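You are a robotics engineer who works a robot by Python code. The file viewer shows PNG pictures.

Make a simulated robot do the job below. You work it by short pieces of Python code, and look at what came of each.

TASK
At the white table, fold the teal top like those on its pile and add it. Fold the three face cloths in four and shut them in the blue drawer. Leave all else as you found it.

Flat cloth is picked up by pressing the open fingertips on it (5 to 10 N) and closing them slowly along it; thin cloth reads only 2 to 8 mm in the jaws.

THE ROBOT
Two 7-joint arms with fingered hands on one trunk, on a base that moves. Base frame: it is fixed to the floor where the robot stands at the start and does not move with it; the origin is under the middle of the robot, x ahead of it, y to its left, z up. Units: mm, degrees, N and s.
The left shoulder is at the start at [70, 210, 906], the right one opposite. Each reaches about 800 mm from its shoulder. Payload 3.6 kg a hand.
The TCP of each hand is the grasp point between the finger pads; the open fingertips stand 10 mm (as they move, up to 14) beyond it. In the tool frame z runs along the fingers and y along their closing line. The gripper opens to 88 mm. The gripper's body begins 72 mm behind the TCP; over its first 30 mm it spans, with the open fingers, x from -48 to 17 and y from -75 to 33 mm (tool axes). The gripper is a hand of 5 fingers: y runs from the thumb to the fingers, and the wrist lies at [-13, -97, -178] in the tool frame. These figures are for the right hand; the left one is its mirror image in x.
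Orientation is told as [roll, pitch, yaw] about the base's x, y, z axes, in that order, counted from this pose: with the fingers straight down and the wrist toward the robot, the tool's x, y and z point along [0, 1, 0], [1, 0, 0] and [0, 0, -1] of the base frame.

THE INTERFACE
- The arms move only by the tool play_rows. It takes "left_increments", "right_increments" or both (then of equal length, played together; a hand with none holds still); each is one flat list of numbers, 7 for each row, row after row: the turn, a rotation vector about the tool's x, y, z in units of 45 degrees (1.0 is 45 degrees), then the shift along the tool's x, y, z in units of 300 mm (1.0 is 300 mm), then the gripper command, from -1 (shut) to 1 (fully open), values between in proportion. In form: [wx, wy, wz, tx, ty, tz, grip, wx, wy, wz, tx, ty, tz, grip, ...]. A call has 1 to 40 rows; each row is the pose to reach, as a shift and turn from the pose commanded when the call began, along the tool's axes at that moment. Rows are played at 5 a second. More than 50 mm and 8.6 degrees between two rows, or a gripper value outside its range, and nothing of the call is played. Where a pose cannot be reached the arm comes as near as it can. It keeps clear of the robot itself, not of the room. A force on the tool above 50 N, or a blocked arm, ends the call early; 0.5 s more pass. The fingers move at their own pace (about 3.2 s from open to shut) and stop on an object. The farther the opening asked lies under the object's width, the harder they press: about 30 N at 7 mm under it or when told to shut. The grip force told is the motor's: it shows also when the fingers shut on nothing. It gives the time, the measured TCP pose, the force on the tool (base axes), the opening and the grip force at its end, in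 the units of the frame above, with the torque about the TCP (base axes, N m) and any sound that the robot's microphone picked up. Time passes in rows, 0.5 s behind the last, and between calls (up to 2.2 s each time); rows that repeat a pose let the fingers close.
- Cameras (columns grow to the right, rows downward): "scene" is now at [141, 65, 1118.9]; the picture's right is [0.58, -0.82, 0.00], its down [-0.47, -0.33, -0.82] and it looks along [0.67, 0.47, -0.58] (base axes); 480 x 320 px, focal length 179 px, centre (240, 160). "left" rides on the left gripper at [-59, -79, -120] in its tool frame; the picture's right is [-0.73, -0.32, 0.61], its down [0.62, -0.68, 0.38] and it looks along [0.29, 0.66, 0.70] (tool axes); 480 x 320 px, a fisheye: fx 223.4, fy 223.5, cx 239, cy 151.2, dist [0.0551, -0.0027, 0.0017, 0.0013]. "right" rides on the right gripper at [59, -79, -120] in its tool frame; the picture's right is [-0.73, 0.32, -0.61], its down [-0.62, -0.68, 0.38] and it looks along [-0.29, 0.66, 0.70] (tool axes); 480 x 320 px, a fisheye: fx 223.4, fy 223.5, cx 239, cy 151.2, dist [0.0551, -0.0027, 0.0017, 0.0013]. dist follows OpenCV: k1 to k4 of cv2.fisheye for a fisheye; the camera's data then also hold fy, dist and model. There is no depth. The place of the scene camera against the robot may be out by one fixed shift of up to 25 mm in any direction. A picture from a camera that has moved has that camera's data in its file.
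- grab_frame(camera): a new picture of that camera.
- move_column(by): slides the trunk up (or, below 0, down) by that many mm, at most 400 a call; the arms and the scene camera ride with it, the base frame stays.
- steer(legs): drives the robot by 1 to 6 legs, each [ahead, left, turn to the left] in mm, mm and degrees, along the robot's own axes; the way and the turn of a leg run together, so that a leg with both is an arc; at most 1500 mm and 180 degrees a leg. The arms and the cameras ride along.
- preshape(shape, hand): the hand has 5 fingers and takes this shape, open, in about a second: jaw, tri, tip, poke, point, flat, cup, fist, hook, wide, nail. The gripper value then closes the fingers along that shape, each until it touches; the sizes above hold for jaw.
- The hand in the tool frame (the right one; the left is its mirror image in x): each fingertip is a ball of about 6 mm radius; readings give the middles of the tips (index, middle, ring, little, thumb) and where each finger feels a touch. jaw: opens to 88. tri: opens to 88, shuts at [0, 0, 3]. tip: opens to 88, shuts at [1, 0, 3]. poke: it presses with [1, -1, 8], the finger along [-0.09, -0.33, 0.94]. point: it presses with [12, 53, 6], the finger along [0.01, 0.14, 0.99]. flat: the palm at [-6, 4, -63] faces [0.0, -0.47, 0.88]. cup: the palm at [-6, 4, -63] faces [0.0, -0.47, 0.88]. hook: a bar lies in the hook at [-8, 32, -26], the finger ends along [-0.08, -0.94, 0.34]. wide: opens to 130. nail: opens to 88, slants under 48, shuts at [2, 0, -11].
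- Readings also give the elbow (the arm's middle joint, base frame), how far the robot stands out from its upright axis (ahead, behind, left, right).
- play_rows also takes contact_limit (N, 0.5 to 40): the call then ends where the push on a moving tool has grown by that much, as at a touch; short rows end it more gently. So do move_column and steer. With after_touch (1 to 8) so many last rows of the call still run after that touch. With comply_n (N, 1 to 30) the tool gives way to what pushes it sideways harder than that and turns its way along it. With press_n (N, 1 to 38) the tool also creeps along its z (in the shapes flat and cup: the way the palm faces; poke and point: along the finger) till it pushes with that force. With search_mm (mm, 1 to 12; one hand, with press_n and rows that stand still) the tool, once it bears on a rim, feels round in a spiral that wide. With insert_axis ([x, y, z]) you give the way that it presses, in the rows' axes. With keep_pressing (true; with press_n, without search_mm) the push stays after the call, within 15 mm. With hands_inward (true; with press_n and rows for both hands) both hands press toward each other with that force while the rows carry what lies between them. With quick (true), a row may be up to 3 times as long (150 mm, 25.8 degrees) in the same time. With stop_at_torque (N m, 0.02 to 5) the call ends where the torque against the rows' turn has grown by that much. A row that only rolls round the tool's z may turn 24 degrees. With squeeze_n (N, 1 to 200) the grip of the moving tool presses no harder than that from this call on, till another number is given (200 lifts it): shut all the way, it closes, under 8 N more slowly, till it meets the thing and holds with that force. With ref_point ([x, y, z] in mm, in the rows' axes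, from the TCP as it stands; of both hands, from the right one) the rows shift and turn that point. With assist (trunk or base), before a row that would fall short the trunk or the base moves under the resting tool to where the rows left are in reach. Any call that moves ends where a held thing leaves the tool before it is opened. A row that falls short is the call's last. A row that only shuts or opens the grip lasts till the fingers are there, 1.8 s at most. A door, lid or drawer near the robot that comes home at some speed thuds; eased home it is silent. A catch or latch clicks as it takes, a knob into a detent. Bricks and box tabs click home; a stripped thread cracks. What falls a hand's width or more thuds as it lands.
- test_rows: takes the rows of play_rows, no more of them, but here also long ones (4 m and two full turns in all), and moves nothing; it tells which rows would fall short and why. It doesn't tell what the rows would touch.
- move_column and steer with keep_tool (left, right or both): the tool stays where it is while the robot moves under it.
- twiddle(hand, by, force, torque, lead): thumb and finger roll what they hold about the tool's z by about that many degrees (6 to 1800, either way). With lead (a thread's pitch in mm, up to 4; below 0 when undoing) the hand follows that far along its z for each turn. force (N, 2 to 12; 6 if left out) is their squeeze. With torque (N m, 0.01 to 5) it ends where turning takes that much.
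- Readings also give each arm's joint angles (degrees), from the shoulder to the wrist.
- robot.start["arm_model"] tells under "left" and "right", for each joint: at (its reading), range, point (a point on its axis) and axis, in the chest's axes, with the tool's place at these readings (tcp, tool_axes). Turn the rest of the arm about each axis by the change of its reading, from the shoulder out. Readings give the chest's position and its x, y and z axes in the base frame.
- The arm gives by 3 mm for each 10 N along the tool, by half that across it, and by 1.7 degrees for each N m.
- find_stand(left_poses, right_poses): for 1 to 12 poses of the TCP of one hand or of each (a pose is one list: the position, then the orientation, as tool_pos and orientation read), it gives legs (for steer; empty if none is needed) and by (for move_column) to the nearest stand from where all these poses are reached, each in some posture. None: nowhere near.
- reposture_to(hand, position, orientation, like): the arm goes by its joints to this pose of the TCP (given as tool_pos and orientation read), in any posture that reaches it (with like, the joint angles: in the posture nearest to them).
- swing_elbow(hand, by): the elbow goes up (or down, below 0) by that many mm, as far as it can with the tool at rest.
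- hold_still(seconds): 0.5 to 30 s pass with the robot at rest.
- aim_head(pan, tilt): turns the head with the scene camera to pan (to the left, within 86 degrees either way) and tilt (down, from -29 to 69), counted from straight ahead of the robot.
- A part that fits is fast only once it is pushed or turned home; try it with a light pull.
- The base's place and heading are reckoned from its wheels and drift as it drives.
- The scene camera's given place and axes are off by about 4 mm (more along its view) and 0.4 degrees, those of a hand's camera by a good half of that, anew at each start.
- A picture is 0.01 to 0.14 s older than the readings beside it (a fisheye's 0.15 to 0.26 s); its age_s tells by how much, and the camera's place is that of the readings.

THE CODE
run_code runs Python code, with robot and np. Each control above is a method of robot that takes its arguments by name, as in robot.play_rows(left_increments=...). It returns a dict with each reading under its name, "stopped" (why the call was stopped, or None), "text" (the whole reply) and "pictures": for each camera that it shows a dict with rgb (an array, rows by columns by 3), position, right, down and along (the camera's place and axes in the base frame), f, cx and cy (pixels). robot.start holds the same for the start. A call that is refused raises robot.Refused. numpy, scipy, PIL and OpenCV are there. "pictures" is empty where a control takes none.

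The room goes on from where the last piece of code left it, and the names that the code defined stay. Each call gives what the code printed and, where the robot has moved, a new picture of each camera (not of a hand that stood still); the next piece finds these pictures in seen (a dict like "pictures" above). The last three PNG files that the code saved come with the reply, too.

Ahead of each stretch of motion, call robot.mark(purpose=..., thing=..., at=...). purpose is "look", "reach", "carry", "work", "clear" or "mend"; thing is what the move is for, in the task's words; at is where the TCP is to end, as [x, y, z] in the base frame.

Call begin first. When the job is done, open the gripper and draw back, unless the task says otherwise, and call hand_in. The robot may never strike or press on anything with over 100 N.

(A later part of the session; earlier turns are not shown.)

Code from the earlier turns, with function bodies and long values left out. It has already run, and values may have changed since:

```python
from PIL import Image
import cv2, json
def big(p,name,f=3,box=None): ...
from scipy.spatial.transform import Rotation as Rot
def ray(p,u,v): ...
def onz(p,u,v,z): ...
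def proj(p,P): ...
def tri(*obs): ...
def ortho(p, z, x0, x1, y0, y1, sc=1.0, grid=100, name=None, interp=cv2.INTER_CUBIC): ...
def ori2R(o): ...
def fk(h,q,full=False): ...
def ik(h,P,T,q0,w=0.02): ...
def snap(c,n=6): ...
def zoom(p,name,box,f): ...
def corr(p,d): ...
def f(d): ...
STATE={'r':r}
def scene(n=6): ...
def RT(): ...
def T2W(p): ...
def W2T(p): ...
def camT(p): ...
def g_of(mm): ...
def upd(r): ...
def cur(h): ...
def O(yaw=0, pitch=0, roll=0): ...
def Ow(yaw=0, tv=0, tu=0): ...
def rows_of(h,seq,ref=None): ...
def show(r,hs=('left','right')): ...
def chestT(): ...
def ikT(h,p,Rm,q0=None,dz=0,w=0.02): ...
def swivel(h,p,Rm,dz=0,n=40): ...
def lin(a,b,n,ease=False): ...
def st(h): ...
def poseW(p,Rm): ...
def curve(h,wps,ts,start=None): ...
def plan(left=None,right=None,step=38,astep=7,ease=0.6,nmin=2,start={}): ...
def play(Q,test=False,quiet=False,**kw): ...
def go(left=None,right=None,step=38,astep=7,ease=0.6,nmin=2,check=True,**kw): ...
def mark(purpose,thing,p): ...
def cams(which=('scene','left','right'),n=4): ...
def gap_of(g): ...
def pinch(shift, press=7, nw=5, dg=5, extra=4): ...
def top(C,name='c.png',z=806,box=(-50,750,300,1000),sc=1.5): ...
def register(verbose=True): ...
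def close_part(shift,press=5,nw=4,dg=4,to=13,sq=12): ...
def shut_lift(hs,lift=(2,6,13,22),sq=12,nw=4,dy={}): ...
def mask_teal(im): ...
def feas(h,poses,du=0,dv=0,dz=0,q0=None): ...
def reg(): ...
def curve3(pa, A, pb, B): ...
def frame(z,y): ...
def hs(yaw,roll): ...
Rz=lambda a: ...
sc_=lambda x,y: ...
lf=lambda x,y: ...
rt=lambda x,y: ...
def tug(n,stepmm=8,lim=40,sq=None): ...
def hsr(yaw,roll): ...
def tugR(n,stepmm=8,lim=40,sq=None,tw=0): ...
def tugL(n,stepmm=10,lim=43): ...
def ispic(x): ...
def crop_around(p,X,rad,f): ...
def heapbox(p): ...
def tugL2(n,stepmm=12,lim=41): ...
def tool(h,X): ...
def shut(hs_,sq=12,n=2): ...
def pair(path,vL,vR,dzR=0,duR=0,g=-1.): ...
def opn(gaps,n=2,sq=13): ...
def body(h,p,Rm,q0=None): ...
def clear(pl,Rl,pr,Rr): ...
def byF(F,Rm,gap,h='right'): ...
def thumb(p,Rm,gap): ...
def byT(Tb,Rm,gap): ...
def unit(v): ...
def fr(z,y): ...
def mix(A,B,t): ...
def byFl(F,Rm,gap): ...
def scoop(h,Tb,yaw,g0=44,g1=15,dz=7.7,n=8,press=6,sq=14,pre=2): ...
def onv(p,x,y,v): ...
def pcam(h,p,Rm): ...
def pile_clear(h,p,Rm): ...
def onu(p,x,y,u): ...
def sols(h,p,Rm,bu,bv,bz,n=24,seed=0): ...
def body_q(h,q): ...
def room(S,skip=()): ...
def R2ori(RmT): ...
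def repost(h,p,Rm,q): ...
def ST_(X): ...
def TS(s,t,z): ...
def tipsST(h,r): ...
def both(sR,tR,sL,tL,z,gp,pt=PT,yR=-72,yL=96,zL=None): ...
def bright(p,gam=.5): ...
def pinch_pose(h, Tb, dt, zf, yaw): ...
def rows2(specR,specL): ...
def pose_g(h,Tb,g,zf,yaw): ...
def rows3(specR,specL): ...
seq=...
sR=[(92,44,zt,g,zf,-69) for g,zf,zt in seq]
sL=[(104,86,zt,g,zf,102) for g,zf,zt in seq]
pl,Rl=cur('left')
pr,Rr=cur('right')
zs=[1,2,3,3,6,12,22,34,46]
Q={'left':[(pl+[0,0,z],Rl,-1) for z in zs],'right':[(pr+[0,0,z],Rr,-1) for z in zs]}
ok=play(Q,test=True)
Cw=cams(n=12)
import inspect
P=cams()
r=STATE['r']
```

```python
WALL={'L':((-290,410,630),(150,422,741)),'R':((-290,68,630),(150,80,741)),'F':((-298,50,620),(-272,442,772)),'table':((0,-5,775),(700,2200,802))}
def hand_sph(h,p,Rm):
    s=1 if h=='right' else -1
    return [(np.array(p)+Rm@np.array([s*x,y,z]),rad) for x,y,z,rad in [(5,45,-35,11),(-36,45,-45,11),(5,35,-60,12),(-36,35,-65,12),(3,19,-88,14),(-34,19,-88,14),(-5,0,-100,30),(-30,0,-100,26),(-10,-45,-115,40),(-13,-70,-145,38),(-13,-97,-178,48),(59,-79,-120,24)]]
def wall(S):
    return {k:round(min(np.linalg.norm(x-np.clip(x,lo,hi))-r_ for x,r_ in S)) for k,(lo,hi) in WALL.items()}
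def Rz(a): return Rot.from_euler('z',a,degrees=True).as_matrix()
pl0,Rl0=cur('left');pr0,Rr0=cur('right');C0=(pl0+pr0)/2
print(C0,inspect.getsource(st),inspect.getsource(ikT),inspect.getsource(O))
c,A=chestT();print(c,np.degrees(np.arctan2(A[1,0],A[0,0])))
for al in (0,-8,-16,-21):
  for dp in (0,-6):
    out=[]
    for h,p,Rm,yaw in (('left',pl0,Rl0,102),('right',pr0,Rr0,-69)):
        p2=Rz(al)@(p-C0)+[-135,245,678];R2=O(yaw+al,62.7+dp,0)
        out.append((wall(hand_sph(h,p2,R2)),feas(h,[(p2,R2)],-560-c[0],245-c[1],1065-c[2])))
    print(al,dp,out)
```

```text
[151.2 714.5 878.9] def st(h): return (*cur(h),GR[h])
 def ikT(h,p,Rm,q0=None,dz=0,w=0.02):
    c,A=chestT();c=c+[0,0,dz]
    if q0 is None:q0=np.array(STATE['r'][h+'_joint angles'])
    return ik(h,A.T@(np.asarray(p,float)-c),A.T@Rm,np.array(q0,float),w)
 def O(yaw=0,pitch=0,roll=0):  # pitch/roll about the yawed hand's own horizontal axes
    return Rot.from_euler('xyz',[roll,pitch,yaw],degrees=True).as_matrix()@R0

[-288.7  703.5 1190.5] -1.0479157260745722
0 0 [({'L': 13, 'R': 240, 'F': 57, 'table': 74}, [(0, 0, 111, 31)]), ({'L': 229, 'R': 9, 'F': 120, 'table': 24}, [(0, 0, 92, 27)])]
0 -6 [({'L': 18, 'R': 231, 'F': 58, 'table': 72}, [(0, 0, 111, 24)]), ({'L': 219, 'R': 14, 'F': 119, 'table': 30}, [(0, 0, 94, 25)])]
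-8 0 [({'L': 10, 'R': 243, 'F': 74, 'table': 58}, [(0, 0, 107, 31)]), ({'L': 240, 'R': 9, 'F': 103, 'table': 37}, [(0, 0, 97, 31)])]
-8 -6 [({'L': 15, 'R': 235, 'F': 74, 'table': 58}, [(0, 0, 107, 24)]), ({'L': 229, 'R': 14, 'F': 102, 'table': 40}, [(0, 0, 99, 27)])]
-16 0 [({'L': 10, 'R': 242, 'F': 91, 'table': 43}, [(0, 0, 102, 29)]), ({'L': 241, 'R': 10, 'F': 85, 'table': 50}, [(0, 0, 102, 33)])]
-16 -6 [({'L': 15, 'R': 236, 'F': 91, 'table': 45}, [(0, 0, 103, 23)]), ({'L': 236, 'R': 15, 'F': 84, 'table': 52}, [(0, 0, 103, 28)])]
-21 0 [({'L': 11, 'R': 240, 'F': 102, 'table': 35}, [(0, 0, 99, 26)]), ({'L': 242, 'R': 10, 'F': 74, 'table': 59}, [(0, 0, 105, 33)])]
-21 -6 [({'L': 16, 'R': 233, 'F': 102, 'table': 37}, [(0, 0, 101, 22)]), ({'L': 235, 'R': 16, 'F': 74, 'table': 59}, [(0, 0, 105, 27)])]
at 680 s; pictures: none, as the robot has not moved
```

```python
al=-17
def rig(t):
    out=[]
    for h,p,yaw in (('left',pl0,102),('right',pr0,-69)):
        out.append((Rz(al*t)@(p-C0)+C0+[-10*t,0,45*(1-(1-t)**2)],O(yaw+al*t,62.75-3.75*t,0),-1.))
    return out
ts=[0.08,0.22,0.4,0.6,0.78,0.92,1.0]
Q={'left':[rig(t)[0] for t in ts],'right':[rig(t)[1] for t in ts]}
print(clear(*rig(1)[0][:2],*rig(1)[1][:2]))
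if play(Q,test=True):
    mark('carry','the three folded face cloths',rig(1)[1][0])
    r=play(Q)
    print(r['left_fingertips'],r['right_fingertips'])
    P=cams()
    zoom(P['scene'],'s.png',(120,80,360,260),4)
```

```text
(44, (2, 2), 0, 0, [72, 47, -85, 114, -94, 68, -30], [82, 41, -98, 114, -92, 61, -24], array([  22.,  309., 1150.]))
TEST 7 ['every row is in reach']
l [145.8 750.8 923.9] [0.19999999999999393, 59.20000000000001, 92.99999999999999] F [-5.8 -0.2  1.4] gap 2.9 6.5 q [72, 47, -86, 114, -94, 67, -30]
r [136.4 678.3 925.1] [-0.09999999999998742, 59.20000000000001, -78.09999999999998] F [ 2.1 -1.6 -2.2] gap 28.6 7.2 q [84, 41, -100, 114, -91, 58, -24]
t 682.1 chest z 1190.3 left joints allow a turn about the tool's z of: [220.0, -250.0] | right joints allow a turn about the tool's z of: [360.0, -230.0] | stops so far: 2, the hardest at 67 N
[[-4.7, 5.7, 5.1], [10.0, 3.5, 6.2], [24.2, 0.8, 1.0], [36.3, 0.5, -9.3], [-0.4, -29.2, 3.7]] [[5.3, 20.3, 3.0], [-9.7, 19.3, 3.3], [-22.7, 16.6, 0.5], [-36.2, 16.2, -9.9], [0.7, -21.2, 2.8]]
at 682 s; pictures: scene, right, left, s.png
```

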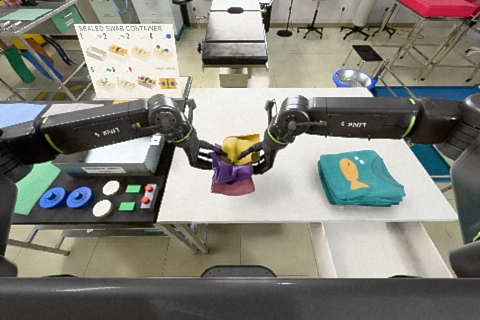

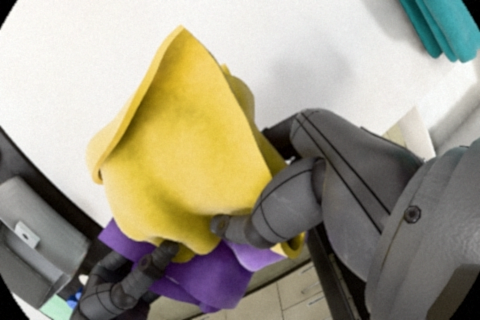

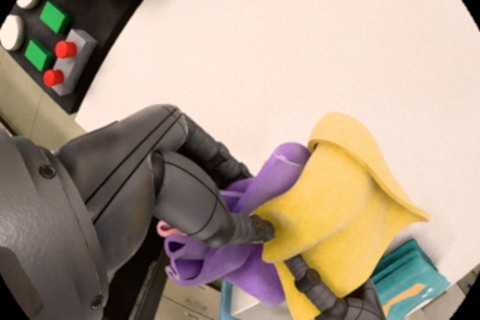

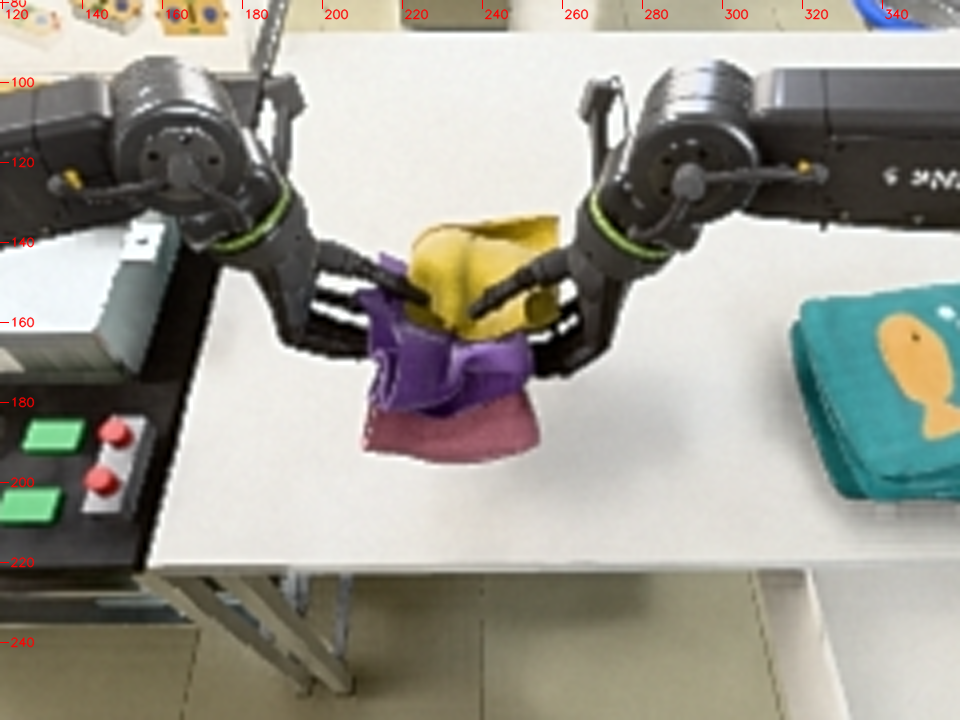

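```python
c,A0=chestT()
hd=np.arctan2(A0[1,0],A0[0,0]);A2=Rz(np.degrees(hd))
w1=np.array([-520,640,0]);w2=np.array([-566,234,0]);c2=np.array([c[0],c[1],0])
l1=A2.T@(w1-c2);l2=A2.T@(w2-w1);print(l1,l2)
mark('carry','the three folded face cloths',cur('right')[0]+(w2-c2))
r=upd(robot.steer(legs=[[float(l1[0]),float(l1[1]),0.],[float(l2[0]),float(l2[1]),0.]]))
show(r)
print(chestT())
```

```text
[-229.9  -67.7    0. ] [ -38.5 -406.8    0. ]
l [-131.   275.2  924.1] [0.30000000000002586, 59.20000000000003, 92.60000000000004] F [-7.  -0.2  1.4] gap 2.9 7.1 q [72, 47, -86, 114, -94, 67, -30]
r [-140.7  202.9  924.6] [-0.09999999999998106, 59.300000000000004, -78.49999999999996] F [ 1.6 -1.6 -2.4] gap 28.6 6.6 q [84, 41, -100, 114, -91, 58, -24]
t 702.5 chest z 1190.3 stops so far: 2, the hardest at 67 N
(array([-566. ,  230.8, 1190.3]), array([[ 1.,  0.,  0.],
       [-0.,  1., -0.],
       [-0.,  0.,  1.]]))
at 702 s; pictures: scene, right, left
```

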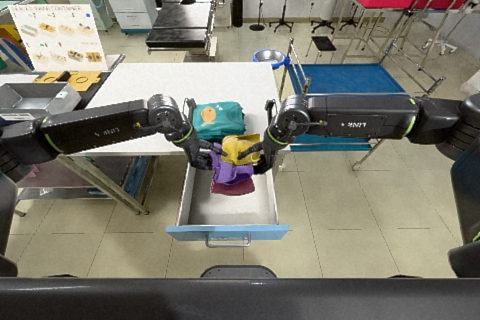

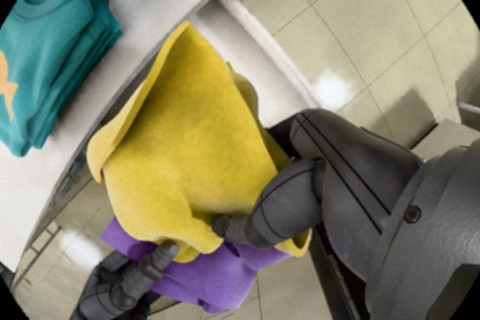

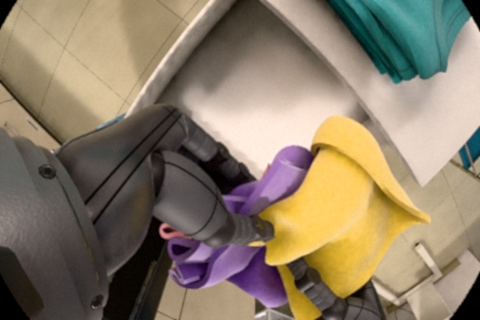

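```python
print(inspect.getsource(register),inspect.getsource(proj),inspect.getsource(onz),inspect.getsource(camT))
P=cams(n=6)
zoom(P['scene'],'s.png',(150,120,310,260),6)
zoom(P['left'],'l.png',(80,0,440,240),3)
zoom(P['right'],'r.png',(120,0,480,240),3)
```

```text
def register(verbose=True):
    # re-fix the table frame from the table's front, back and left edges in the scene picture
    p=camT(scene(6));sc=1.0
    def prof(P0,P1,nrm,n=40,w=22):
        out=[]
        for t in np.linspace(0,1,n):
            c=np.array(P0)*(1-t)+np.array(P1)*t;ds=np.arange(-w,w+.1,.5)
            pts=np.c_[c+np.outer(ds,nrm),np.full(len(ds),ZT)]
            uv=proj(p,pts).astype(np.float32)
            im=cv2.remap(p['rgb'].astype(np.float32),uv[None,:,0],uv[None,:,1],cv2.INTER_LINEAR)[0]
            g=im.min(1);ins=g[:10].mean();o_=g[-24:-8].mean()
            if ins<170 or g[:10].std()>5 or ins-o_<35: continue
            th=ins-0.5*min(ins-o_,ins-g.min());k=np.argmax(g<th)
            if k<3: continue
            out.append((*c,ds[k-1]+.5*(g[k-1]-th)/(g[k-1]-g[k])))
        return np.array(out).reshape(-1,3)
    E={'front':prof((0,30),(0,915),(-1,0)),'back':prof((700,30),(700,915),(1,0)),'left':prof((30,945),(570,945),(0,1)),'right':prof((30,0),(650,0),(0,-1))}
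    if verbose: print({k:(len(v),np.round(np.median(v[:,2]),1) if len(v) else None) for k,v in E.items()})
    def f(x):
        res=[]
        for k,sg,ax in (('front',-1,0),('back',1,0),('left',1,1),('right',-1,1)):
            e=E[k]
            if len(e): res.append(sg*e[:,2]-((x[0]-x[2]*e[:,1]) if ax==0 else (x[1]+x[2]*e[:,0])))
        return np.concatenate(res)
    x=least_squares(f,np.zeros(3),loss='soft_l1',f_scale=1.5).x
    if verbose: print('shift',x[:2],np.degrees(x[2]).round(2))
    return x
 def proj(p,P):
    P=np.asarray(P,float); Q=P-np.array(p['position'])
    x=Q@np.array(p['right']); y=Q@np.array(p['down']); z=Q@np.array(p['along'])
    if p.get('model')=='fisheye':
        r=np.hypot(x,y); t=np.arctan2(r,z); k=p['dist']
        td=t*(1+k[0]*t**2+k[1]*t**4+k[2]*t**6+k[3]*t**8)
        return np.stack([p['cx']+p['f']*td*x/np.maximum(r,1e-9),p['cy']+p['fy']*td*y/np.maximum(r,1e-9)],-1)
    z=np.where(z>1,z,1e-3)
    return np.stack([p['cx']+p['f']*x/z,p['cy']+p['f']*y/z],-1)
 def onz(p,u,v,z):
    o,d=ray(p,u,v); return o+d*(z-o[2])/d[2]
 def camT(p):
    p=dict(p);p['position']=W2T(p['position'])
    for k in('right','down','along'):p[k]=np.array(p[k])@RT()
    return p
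at 702 s; pictures: s.png, l.png, r.png
```

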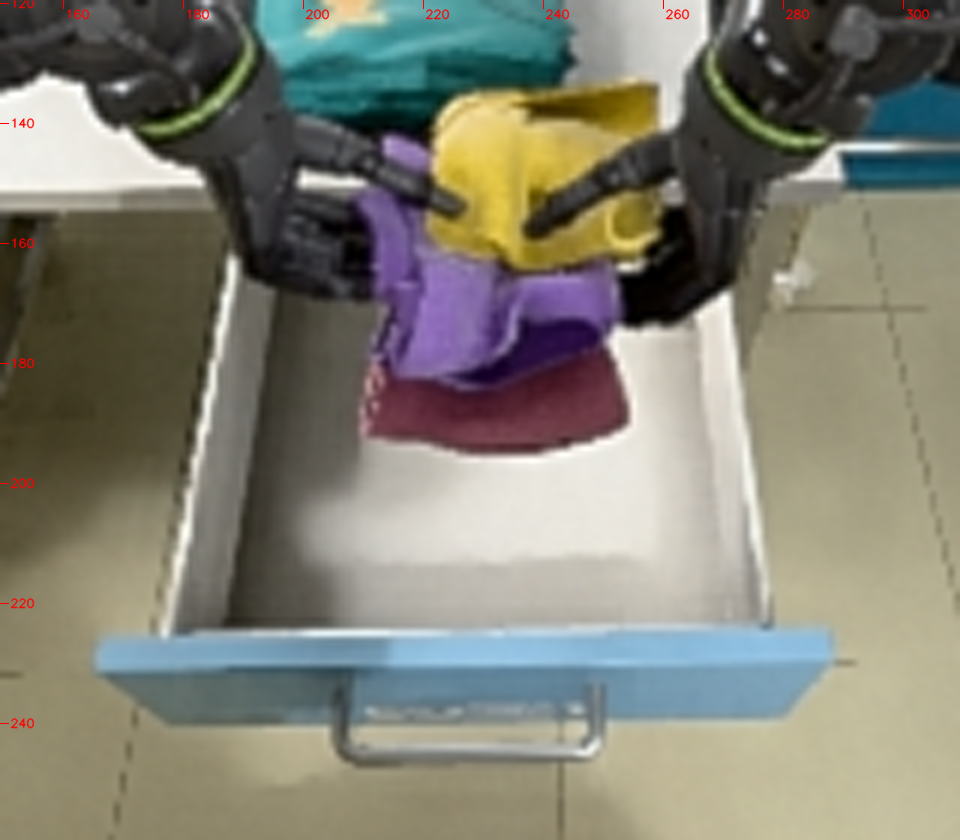

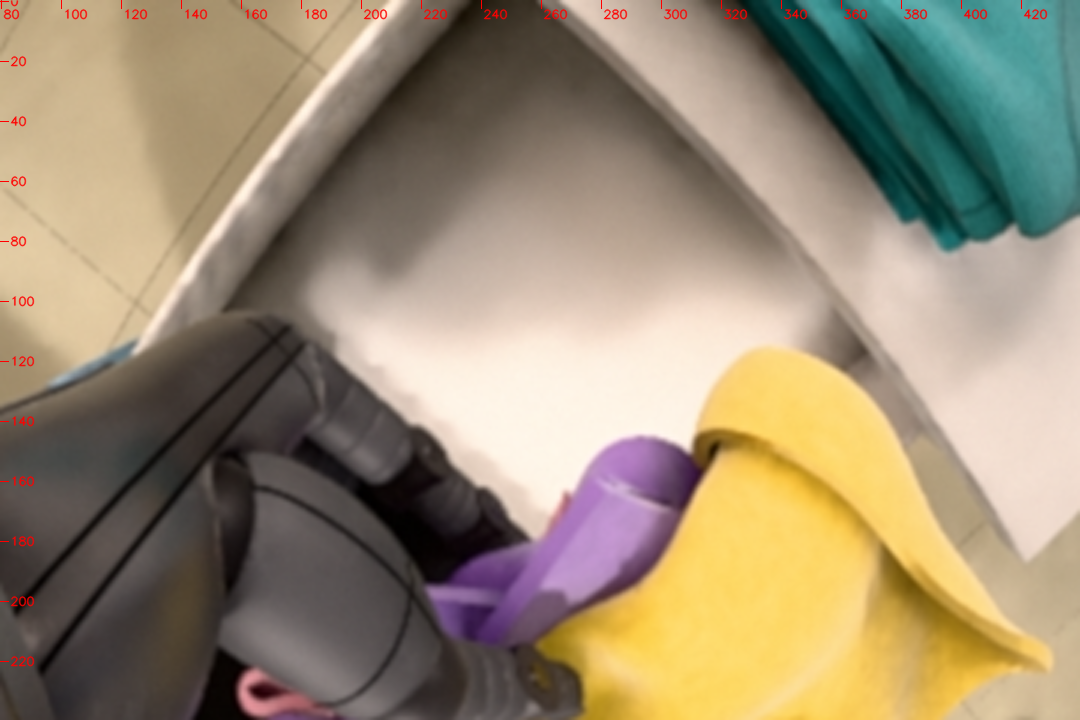

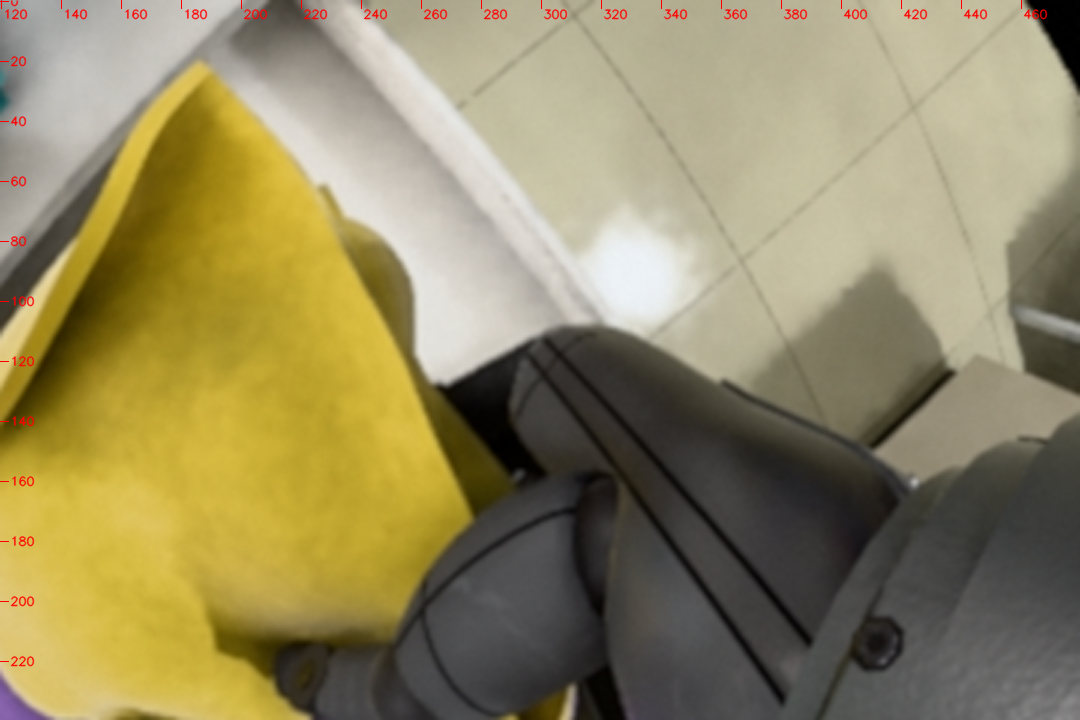

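```python
reg()
P=cams(n=6);S_,L_,R_=P['scene'],P['left'],P['right']
print('scene rim outer L',[onz(S_,*x,741) for x in [(176,224),(181.5,193),(187,163)]])
print('scene rim outer R',[onz(S_,*x,741) for x in [(278,222),(274.5,192),(271,168)]])
print('scene floor L',[onz(S_,*x,645) for x in [(187.3,223),(191,197),(195,170)]])
print('scene floor R',[onz(S_,*x,645) for x in [(269.5,215),(267,190),(265.5,175)]])
print('panel top',[onz(S_,*x,772) for x in [(166,226),(165,231),(288,224.5),(288.3,229)]])
print('left cam rim outer',[onz(L_,*x,741) for x in [(210,0),(166,53),(140,88),(126,112)]])
print('left cam floor',[onz(L_,*x,645) for x in [(237,0),(190,56),(155,102)]])
print('right cam rim outer',[onz(R_,*x,741) for x in [(234,0),(283,54),(321,106)]])
print('right cam floor',[onz(R_,*x,645) for x in [(214,17),(250,55),(292,112)]])
print('table corner',onz(L_,422,186,800),onz(S_,289,149,800),'edge',onz(L_,350,88,800),onz(L_,270,0,800),onz(R_,196,0,800),onz(R_,120,86,800))
r=STATE['r']
im=zoom(S_,None,(170,110,290,210),8)
for h in ('left','right'):
    p,Rm=cur(h);T_=np.array(r[h+'_fingertips'])@Rm.T+p;print(h,T_)
    for uv in proj(S_,T_): cv2.circle(im,(int((uv[0]-170+.5)*8),int((uv[1]-110+.5)*8)),5,(0,255,0),1)
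Image.fromarray(im).save('s.png')
print('yellow corner',tri(L_,(429,220),R_,(186,21)))
```

```text
{'front': (14, np.float64(0.4)), 'back': (40, np.float64(3.1)), 'left': (22, np.float64(6.3)), 'right': (26, np.float64(-3.9))}
shift [1.7 5.6] -0.07
chest [-568.   224.6 1190.3]
scene rim outer L [array([-271. ,  425.1,  741. ]), array([-157.3,  425.4,  741. ]), array([-21.2, 425. , 741. ])]
scene rim outer R [array([-271.7,   78.1,  741. ]), array([-160.5,   75.4,  741. ]), array([-53.2,  75.6, 741. ])]
scene floor L [array([-241.1,  414.3,  645. ]), array([-132.1,  414.6,  645. ]), array([  3.7, 414.2, 645. ])]
scene floor R [array([-216.4,   87.7,  645. ]), array([-106.2,   85.8,  645. ]), array([-30.3,  84.6, 645. ])]
panel top [array([-285.4,  445.4,  772. ]), array([-300.7,  445.2,  772. ]), array([-288.9,   53.7,  772. ]), array([-302.8,   55.2,  772. ])]
left cam rim outer [array([-37.6, 418.3, 741. ]), array([-131.7,  420.2,  741. ]), array([-197.1,  422.7,  741. ]), array([-243.4,  421.3,  741. ])]
left cam floor [array([  1.5, 410.5, 645. ]), array([-127.6,  409.7,  645. ]), array([-239.3,  411.3,  645. ])]
right cam rim outer [array([-19.7,  77.6, 741. ]), array([-118.3,   77.6,  741. ]), array([-213.4,   81. ,  741. ])]
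right cam floor [array([ -0.5, 105.3, 645. ]), array([-93. , 105.4, 645. ]), array([-225.1,  115.7,  645. ])]
table corner [ -3.8   2.9 800. ] [ -1.8   5.3 800. ] edge [ -6.9 217.8 800. ] [ -1.5 352.3 800. ] [ -2.1 118.  800. ] [ -3.9 249.5 800. ]
left [[-128.5  267.6  916.6]
 [-143.3  266.9  917.9]
 [-156.4  271.3  923.8]
 [-168.4  281.1  928.5]
 [-134.3  251.4  947.3]]
right [[-136.9  189.8  905.6]
 [-151.9  189.5  906.3]
 [-164.8  187.7  910.1]
 [-177.7  178.   915.8]
 [-142.8  210.4  941.4]]
Traceback (most recent call last):
  File "code302", line 19, in <module>
    print('yellow corner',tri(L_,(429,220),R_,(186,21)))
                          ~~~^^^^^^^^^^^^^^^^^^^^^^^^^^
  File "code2", line 28, in tri
    for p,u,v in obs:
        ^^^^^
ValueError: too many values to unpack (expected 3)
at 702 s; pictures: s.png
```

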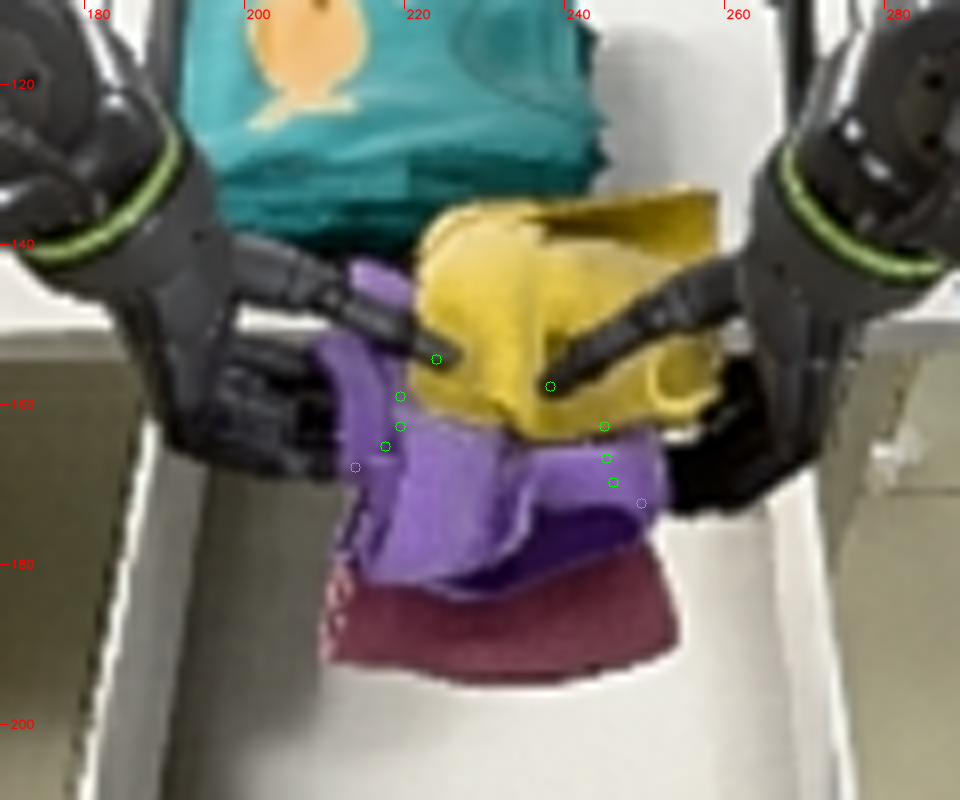

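```python
WALL={'L':((-290,413,630),(150,424,741)),'R':((-290,76,630),(150,86,741)),'F':((-302,52,620),(-274,446,772)),'table':((-3,-5,775),(700,2200,802))}
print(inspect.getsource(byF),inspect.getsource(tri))
pl0,Rl0=cur('left');pr0,Rr0=cur('right');C0=(pl0+pr0)/2;print(pl0,pr0,C0)
YL,YR=85,-86
print(np.degrees(Rot.from_matrix(Rl0.T@O(YL,59.2,0)).magnitude()),np.degrees(Rot.from_matrix(Rr0.T@O(YR,59.2,0)).magnitude()))
try: print('yellow corner',tri([(L_,429,220),(R_,186,21)]))
except Exception as e: print(e)
for z in (900,880,860,840): print('pink edge',onz(S_,230,195,z),onz(S_,210,192,z),onz(S_,254,188,z))
ZF=645
Cl=np.array([-128,250,ZF+27.])
def relR(Cl):
    F0=pr0-C0+Cl+Rr0@[0,20.3,3]
    spec=[(0,59,29),(-4,55,40),(-14,49,50),(-30,42,58),(-50,33,62),(-68,24,62)]
    return [byF([F0[0],F0[1]+d,ZF+8.5],O(YR,pt,0),g,'right') for d,pt,g in spec]
def relL(Cl):
    F0=pl0-C0+Cl+Rl0@[0,20.3,3]
    spec=[(0,59,29),(4,55,40),(14,49,50),(30,42,58),(50,33,62),(62,25,62)]
    return [byF([F0[0],F0[1]+d,ZF+8.5],O(YL,pt,0),g,'left') for d,pt,g in spec]
c,A=chestT()
for zt in (1090,1050,1000,950):
    print(zt)
    for h,w in (('right',relR(Cl)),('left',relL(Cl))):
        ps=[(x[0],x[1]) for x in w];ps.append((ps[-1][0]+[0,0,130],ps[-1][1]))
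        print(' ',h,feas(h,ps,0,0,zt-c[2]))
for h,w in (('right',relR(Cl)),('left',relL(Cl))):
    for x in w: print(h,x[0],wall(hand_sph(h,x[0],x[1])))
```

```text
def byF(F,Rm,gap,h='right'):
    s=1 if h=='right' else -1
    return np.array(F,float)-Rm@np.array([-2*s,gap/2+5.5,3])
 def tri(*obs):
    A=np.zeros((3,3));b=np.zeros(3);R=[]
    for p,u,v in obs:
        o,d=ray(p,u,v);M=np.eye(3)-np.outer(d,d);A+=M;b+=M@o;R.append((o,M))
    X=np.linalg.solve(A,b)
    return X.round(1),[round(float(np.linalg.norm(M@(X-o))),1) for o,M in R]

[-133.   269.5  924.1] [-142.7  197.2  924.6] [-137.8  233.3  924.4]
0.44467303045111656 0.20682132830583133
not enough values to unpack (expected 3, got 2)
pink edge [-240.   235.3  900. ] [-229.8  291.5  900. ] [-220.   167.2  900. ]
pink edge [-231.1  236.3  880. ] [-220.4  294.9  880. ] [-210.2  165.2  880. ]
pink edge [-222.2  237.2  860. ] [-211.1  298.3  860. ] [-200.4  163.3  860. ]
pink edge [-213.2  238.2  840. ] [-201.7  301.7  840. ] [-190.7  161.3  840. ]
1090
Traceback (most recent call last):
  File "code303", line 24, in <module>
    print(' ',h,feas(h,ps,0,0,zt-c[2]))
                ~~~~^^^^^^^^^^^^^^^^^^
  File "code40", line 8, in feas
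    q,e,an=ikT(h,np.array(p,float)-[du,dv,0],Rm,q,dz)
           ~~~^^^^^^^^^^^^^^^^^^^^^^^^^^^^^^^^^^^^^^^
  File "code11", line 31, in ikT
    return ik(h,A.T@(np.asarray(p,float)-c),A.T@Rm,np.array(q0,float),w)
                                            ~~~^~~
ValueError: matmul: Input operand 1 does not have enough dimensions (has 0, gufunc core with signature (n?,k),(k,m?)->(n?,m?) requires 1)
at 702 s; pictures: none, as the robot has not moved
```

```python
print('yellow corner',tri((L_,429,220),(R_,186,21)))
def pF(h,F,yaw,pt,g): Rm=O(yaw,pt,0);return (byF(F,Rm,g,h),Rm,g_of(g))
def relR(Cl):
    F0=pr0-C0+Cl+Rr0@[-2,20.3,3]
    spec=[(0,59,29),(-4,55,40),(-14,49,50),(-30,42,58),(-50,33,62),(-68,24,62)]
    return [pF('right',[F0[0],F0[1]+d,ZF+8.5],YR,pt,g) for d,pt,g in spec]
def relL(Cl):
    F0=pl0-C0+Cl+Rl0@[2,20.3,3]
    spec=[(0,59,29),(4,55,40),(14,49,50),(30,42,58),(50,33,62),(62,25,62)]
    return [pF('left',[F0[0],F0[1]+d,ZF+8.5],YL,pt,g) for d,pt,g in spec]
for zt in (1090,1050,1000,950):
    print(zt)
    for h,w in (('right',relR(Cl)),('left',relL(Cl))):
        ps=[(x[0],x[1]) for x in w];ps.append((ps[-1][0]+[0,0,130],ps[-1][1]))
        print(' ',h,feas(h,ps,0,0,zt-c[2]))
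for h,w in (('right',relR(Cl)),('left',relL(Cl))):
    for x in w: print(h,x[0],wall(hand_sph(h,x[0],x[1])))
```

```text
yellow corner (array([-48.3, 139.3, 939.7]), [0.2, 0.2])
1090
  right [(0, 0, 94, 35), (0, 0, 95, 31), (0, 0, 95, 26), (0, 0, 96, 20), (0, 0, 95, 13), (0, 0, 93, 6), (0, 0, 106, 2)]
  left [(0, 0, 96, 28), (0, 0, 97, 25), (0, 0, 99, 19), (0, 0, 100, 13), (0, 0, 100, 5), (0, 0, 98, 2), (0, 0, 111, 2)]
1050
  right [(0, 0, 99, 31), (0, 0, 100, 28), (0, 0, 101, 22), (0, 0, 101, 17), (0, 0, 100, 10), (0, 0, 98, 3), (0, 0, 107, 2)]
  left [(0, 0, 101, 24), (0, 0, 103, 21), (0, 0, 104, 15), (0, 0, 105, 9), (0, 0, 105, 2), (0, 0, 103, 2), (0, 0, 113, 2)]
1000
  right [(0, 0, 105, 27), (0, 0, 105, 23), (0, 0, 106, 18), (0, 0, 105, 13), (0, 0, 105, 6), (0, 0, 103, 2), (0, 0, 108, 2)]
  left [(0, 0, 107, 19), (0, 0, 108, 16), (0, 0, 109, 10), (0, 0, 109, 4), (0, 0, 109, 2), (0, 0, 108, 2), (0, 0, 113, 2)]
950
  right [(0, 0, 109, 23), (0, 0, 109, 19), (0, 0, 109, 14), (0, 0, 109, 9), (0, 0, 108, 2), (0, 0, 106, 2), (0, 0, 107, 2)]
  left [(0, 0, 111, 14), (0, 0, 112, 11), (0, 0, 112, 5), (0, 0, 113, 2), (0, 0, 112, 2), (0, 0, 112, 2), (0, 0, 113, 2)]
right [-132.9  213.8  672.2] {'L': 237, 'R': 12, 'F': 91, 'table': 43}
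right [-133.2  214.2  676.1] {'L': 230, 'R': 16, 'F': 91, 'table': 44}
right [-133.6  209.8  678.5] {'L': 225, 'R': 18, 'F': 90, 'table': 47}
right [-134.   199.7  678.8] {'L': 220, 'R': 18, 'F': 89, 'table': 49}
right [-134.3  185.   675.9] {'L': 212, 'R': 18, 'F': 88, 'table': 51}
right [-134.6  170.2  671.1] {'L': 203, 'R': 11, 'F': 86, 'table': 51}
left [-123.2  286.2  672.2] {'L': 11, 'R': 238, 'F': 102, 'table': 32}
left [-123.5  285.8  676.1] {'L': 15, 'R': 231, 'F': 102, 'table': 34}
left [-124.   290.3  678.5] {'L': 17, 'R': 226, 'F': 101, 'table': 37}
left [-124.5  300.4  678.8] {'L': 17, 'R': 220, 'F': 99, 'table': 40}
left [-125.   315.1  675.9] {'L': 17, 'R': 212, 'F': 98, 'table': 42}
left [-125.3  324.2  671.6] {'L': 15, 'R': 200, 'F': 97, 'table': 42}
at 702 s; pictures: none, as the robot has not moved
```

```python
Cl=np.array([-125,249.5,ZF+27.])
for zt in (1190,1140):
    print(zt)
    for h,w in (('right',relR(Cl)),('left',relL(Cl))):
        ps=[(x[0],x[1]) for x in w];ps.append((ps[-1][0]+[0,0,130],ps[-1][1]))
        print(' ',h,feas(h,ps,0,0,zt-c[2]))
RL,RR=O(YL,57.5,0),O(YR,57.5,0)
def both(C,k=1.):
    return (pl0-C0+C,O(YL,59.2-1.7*k,0),-1.),(pr0-C0+C,O(YR,59.2-1.7*k,0),-1.)
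Cs=[np.array([-148,246,850.]),np.array([-152,249.5,785.]),np.array([-150,249.5,752.])]
W=[both(C,k) for C,k in zip(Cs,(.6,1,1))]
Q=plan([w[0] for w in W],[w[1] for w in W],step=20)
print(len(Q['left']))
for a,b in zip(Q['left'],Q['right']): print(a[0],wall(hand_sph('left',a[0],a[1])),wall(hand_sph('right',b[0],b[1])))
play(Q,test=True)
```

```text
1190
  right [(0, 0, 73, 39), (0, 0, 75, 37), (0, 0, 77, 35), (0, 0, 78, 29), (0, 0, 77, 22), (0, 0, 75, 15), (0, 0, 96, 3)]
  left [(0, 0, 75, 37), (0, 0, 78, 34), (0, 0, 80, 29), (0, 0, 82, 23), (0, 0, 82, 16), (0, 0, 80, 10), (0, 0, 102, 2)]
1140
  right [(0, 0, 84, 39), (0, 0, 86, 36), (0, 0, 87, 30), (0, 0, 87, 24), (0, 0, 87, 17), (0, 0, 85, 10), (0, 0, 102, 2)]
  left [(0, 0, 86, 33), (0, 0, 88, 29), (0, 0, 90, 24), (0, 0, 91, 18), (0, 0, 91, 11), (0, 0, 90, 4), (0, 0, 107, 2)]
9
[-134.9  272.   913.1] {'L': 163, 'R': 272, 'F': 155, 'table': 141} {'L': 295, 'R': 153, 'F': 149, 'table': 150}
[-137.6  275.5  896.2] {'L': 147, 'R': 266, 'F': 141, 'table': 134} {'L': 284, 'R': 139, 'F': 134, 'table': 144}
[-140.5  279.2  875.1] {'L': 127, 'R': 260, 'F': 125, 'table': 127} {'L': 272, 'R': 121, 'F': 117, 'table': 137}
[-143.1  282.   851.2] {'L': 105, 'R': 254, 'F': 109, 'table': 123} {'L': 261, 'R': 102, 'F': 100, 'table': 133}
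[-145.2  283.9  826.3] {'L': 85, 'R': 248, 'F': 95, 'table': 122} {'L': 252, 'R': 83, 'F': 86, 'table': 132}
[-146.8  285.3  802. ] {'L': 67, 'R': 245, 'F': 87, 'table': 121} {'L': 246, 'R': 68, 'F': 77, 'table': 132}
[-147.1  285.6  780.4] {'L': 56, 'R': 242, 'F': 85, 'table': 112} {'L': 243, 'R': 57, 'F': 75, 'table': 119}
[-146.2  285.6  763.1] {'L': 46, 'R': 242, 'F': 86, 'table': 98} {'L': 242, 'R': 47, 'F': 75, 'table': 105}
[-145.2  285.6  751.8] {'L': 41, 'R': 242, 'F': 85, 'table': 89} {'L': 242, 'R': 42, 'F': 75, 'table': 96}
TEST 9 ['every row is in reach']
at 702 s; pictures: scene
```

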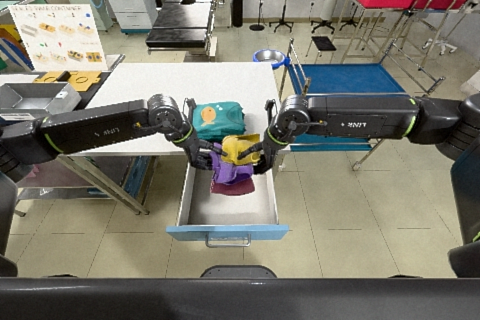

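```python
Cs=[np.array([-148,246,850.]),np.array([-152,249.5,785.]),np.array([-151,249.5,742.])]
W=[both(C,k) for C,k in zip(Cs,(.6,1,1))]
mark('carry','the three folded face cloths',W[-1][1][0])
r=go([w[0] for w in W],[w[1] for w in W],step=20)
P=cams(n=6);S_,L_,R_=P['scene'],P['left'],P['right']
zoom(S_,'s.png',(160,140,300,250),7)
zoom(L_,'l.png',(0,0,480,320),2)
zoom(R_,'r.png',(0,0,480,320),2)
```

```text
TEST 10 ['every row is in reach']
l [-146.   287.6  741.3] [-0.30000000000000043, 57.79999999999999, 92.4] F [-6.2  0.   2.7] gap 2.9 7.1 q [54, 42, -94, 97, -108, 50, -38]
r [-156.3  214.1  741.9] [-0.10000000000000014, 57.500000000000014, -78.00000000000001] F [ 1.8 -1.4 -1.9] gap 25.9 7.0 q [66, 30, -110, 95, -106, 43, -26]
t 705.1 chest z 1190.3 left joints allow a turn about the tool's z of: [170.0, -80.0] | right joints allow a turn about the tool's z of: [90.0, -50.0] | stops so far: 2, the hardest at 67 N
at 705 s; pictures: scene, right, left, s.png, l.png, r.png
```

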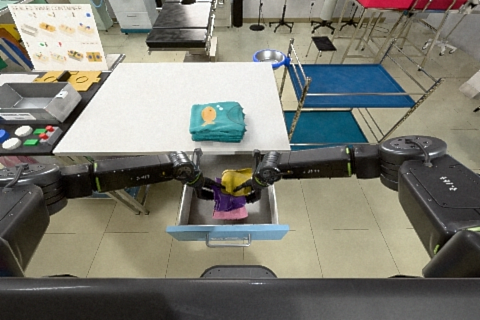

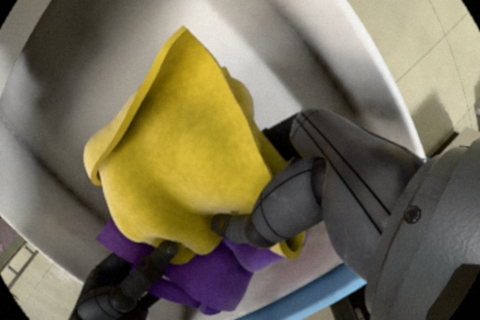

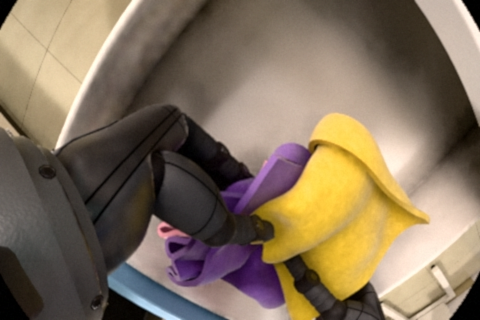

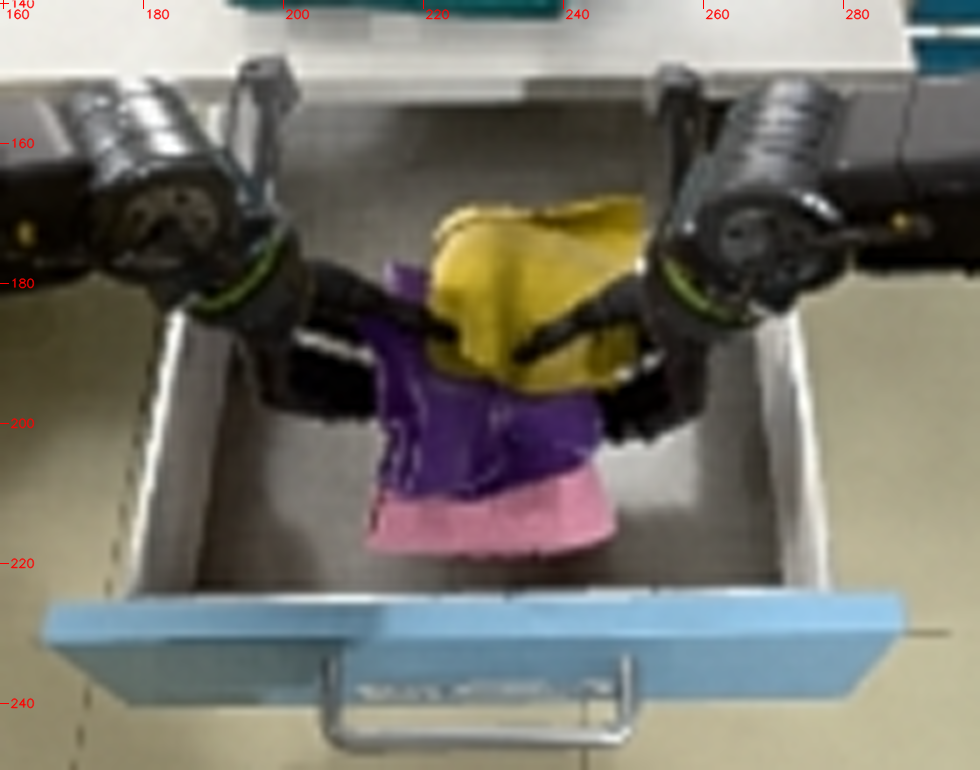

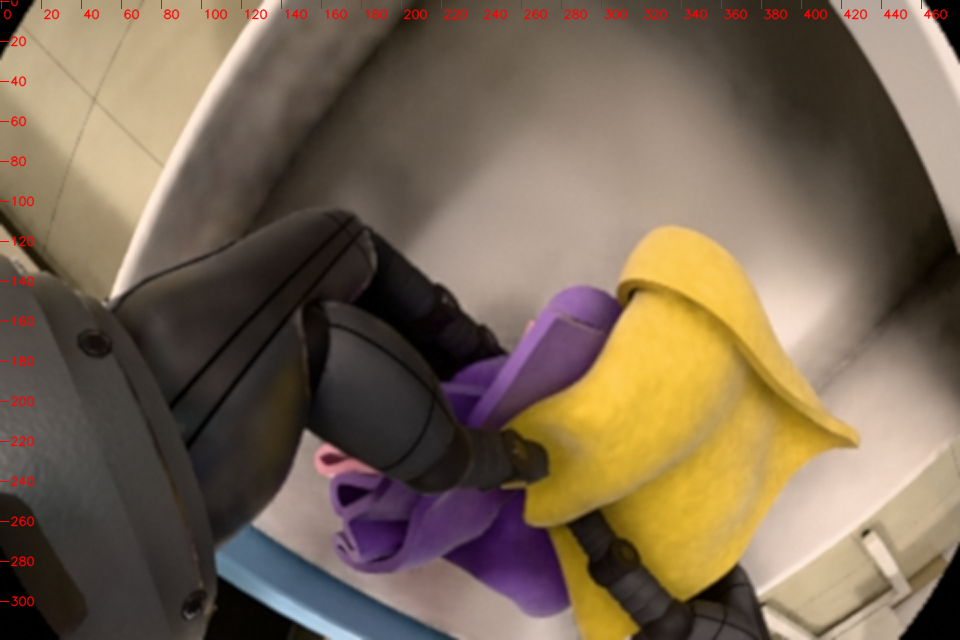

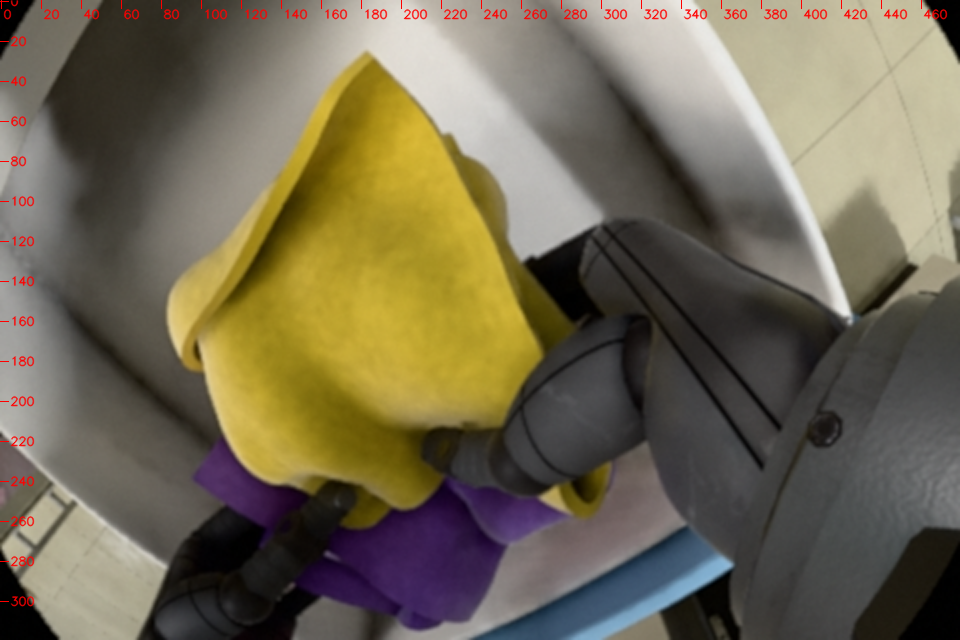

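```python
print('L rim outer',[onz(L_,*x,741) for x in [(124,0),(84,72),(57,143)]])
print('R rim outer',[onz(R_,*x,741) for x in [(358,0),(399,80),(425,156)]])
print('L cam: left floor',[onz(L_,*x,645) for x in [(200,0),(160,60),(127,110)]],'right floor',[onz(L_,*x,645) for x in [(440,155),(410,193)]])
print('R cam: right floor',[onz(R_,*x,645) for x in [(275,0),(312,50),(355,112)]],'left floor',[onz(R_,*x,645) for x in [(35,158),(100,218)]])
print('panel', onz(L_,110,289,772),onz(L_,175,320,772),onz(R_,363,284,772))
print('pink edge',[onz(S_,225,219,z) for z in (710,690,670)])
```

```text
L rim outer [array([-99.4, 428.8, 741. ]), array([-154.3,  427.1,  741. ]), array([-220.8,  424.4,  741. ])]
R rim outer [array([-111.6,   66.5,  741. ]), array([-173.3,   70.6,  741. ]), array([-249.2,   75.4,  741. ])]
L cam: left floor [array([-64.8, 422.6, 645. ]), array([-137.5,  416.3,  645. ]), array([-206.5,  415.9,  645. ])] right floor [array([ 23.2,  84. , 645. ]), array([-43.3,  71.9, 645. ])]
R cam: right floor [array([-73.5,  77.1, 645. ]), array([-136.3,   80.5,  645. ]), array([-223.8,   80.1,  645. ])] left floor [array([ 18.1, 419.6, 645. ]), array([-107.2,  419.5,  645. ])]
panel [-300.9  315.1  772. ] [-290.7  246.8  772. ] [-297.7  187.1  772. ]
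pink edge [array([-248.4,  262.8,  710. ]), array([-242.4,  264.3,  690. ]), array([-236.3,  265.8,  670. ])]
at 705 s; pictures: none, as the robot has not moved
```

```python
Cs=[np.array([-149,248,720.]),np.array([-140,248,702.]),np.array([-128,248,688.]),np.array([-123,248,668.])]
W=[both(C) for C in Cs]
mark('carry','the three folded face cloths',W[-1][1][0])
r=go([w[0] for w in W],[w[1] for w in W],step=7,ease=.3,contact_limit=4)
for h in ('left','right'):
    p,Rm=cur(h);print(h,np.array(r[h+'_fingertips'])@Rm.T+p)
P=cams(n=6);S_,L_,R_=P['scene'],P['left'],P['right']
zoom(S_,'s.png',(160,140,300,250),7)
```

```text
TEST 12 ['every row is in reach']
STOPPED: stopped in row 10 (right hand): the force on the tool changed by as much as was asked; the commanded pose now lies on the row's line, as far along as the tool got
l [-125.   284.   692.2] [-0.2000000000000003, 57.40000000000002, 92.49999999999999] F [-4.8  1.7  2.9] gap 2.9 6.6 q [51, 35, -94, 83, -105, 47, -47]
r [-134.   211.   692.5] [-0.20000000000000664, 57.40000000000002, -78.60000000000002] F [ 1.4 -2.5 -0.8] gap 24.8 6.9 q [60, 25, -109, 80, -101, 40, -37]
t 708.4 chest z 1190.2 left joints allow a turn about the tool's z of: [150.0, -60.0] | right joints allow a turn about the tool's z of: [60.0, -50.0] | stops so far: 2, the hardest at 67 N | stopped in row 10 (right hand): the force on the tool changed by as much as was asked; the commanded pose now lies on the row's line, as far along as the tool got
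left [[-120.4  282.4  684.7]
 [-136.1  282.9  684.7]
 [-148.   285.2  691. ]
 [-160.4  295.3  696.7]
 [-126.3  265.2  714.8]]
right [[-128.9  203.8  674. ]
 [-142.3  202.1  675.6]
 [-156.1  202.1  677.8]
 [-169.6  192.3  685.7]
 [-136.2  224.7  708.2]]
at 708 s; pictures: scene, right, left, s.png
```

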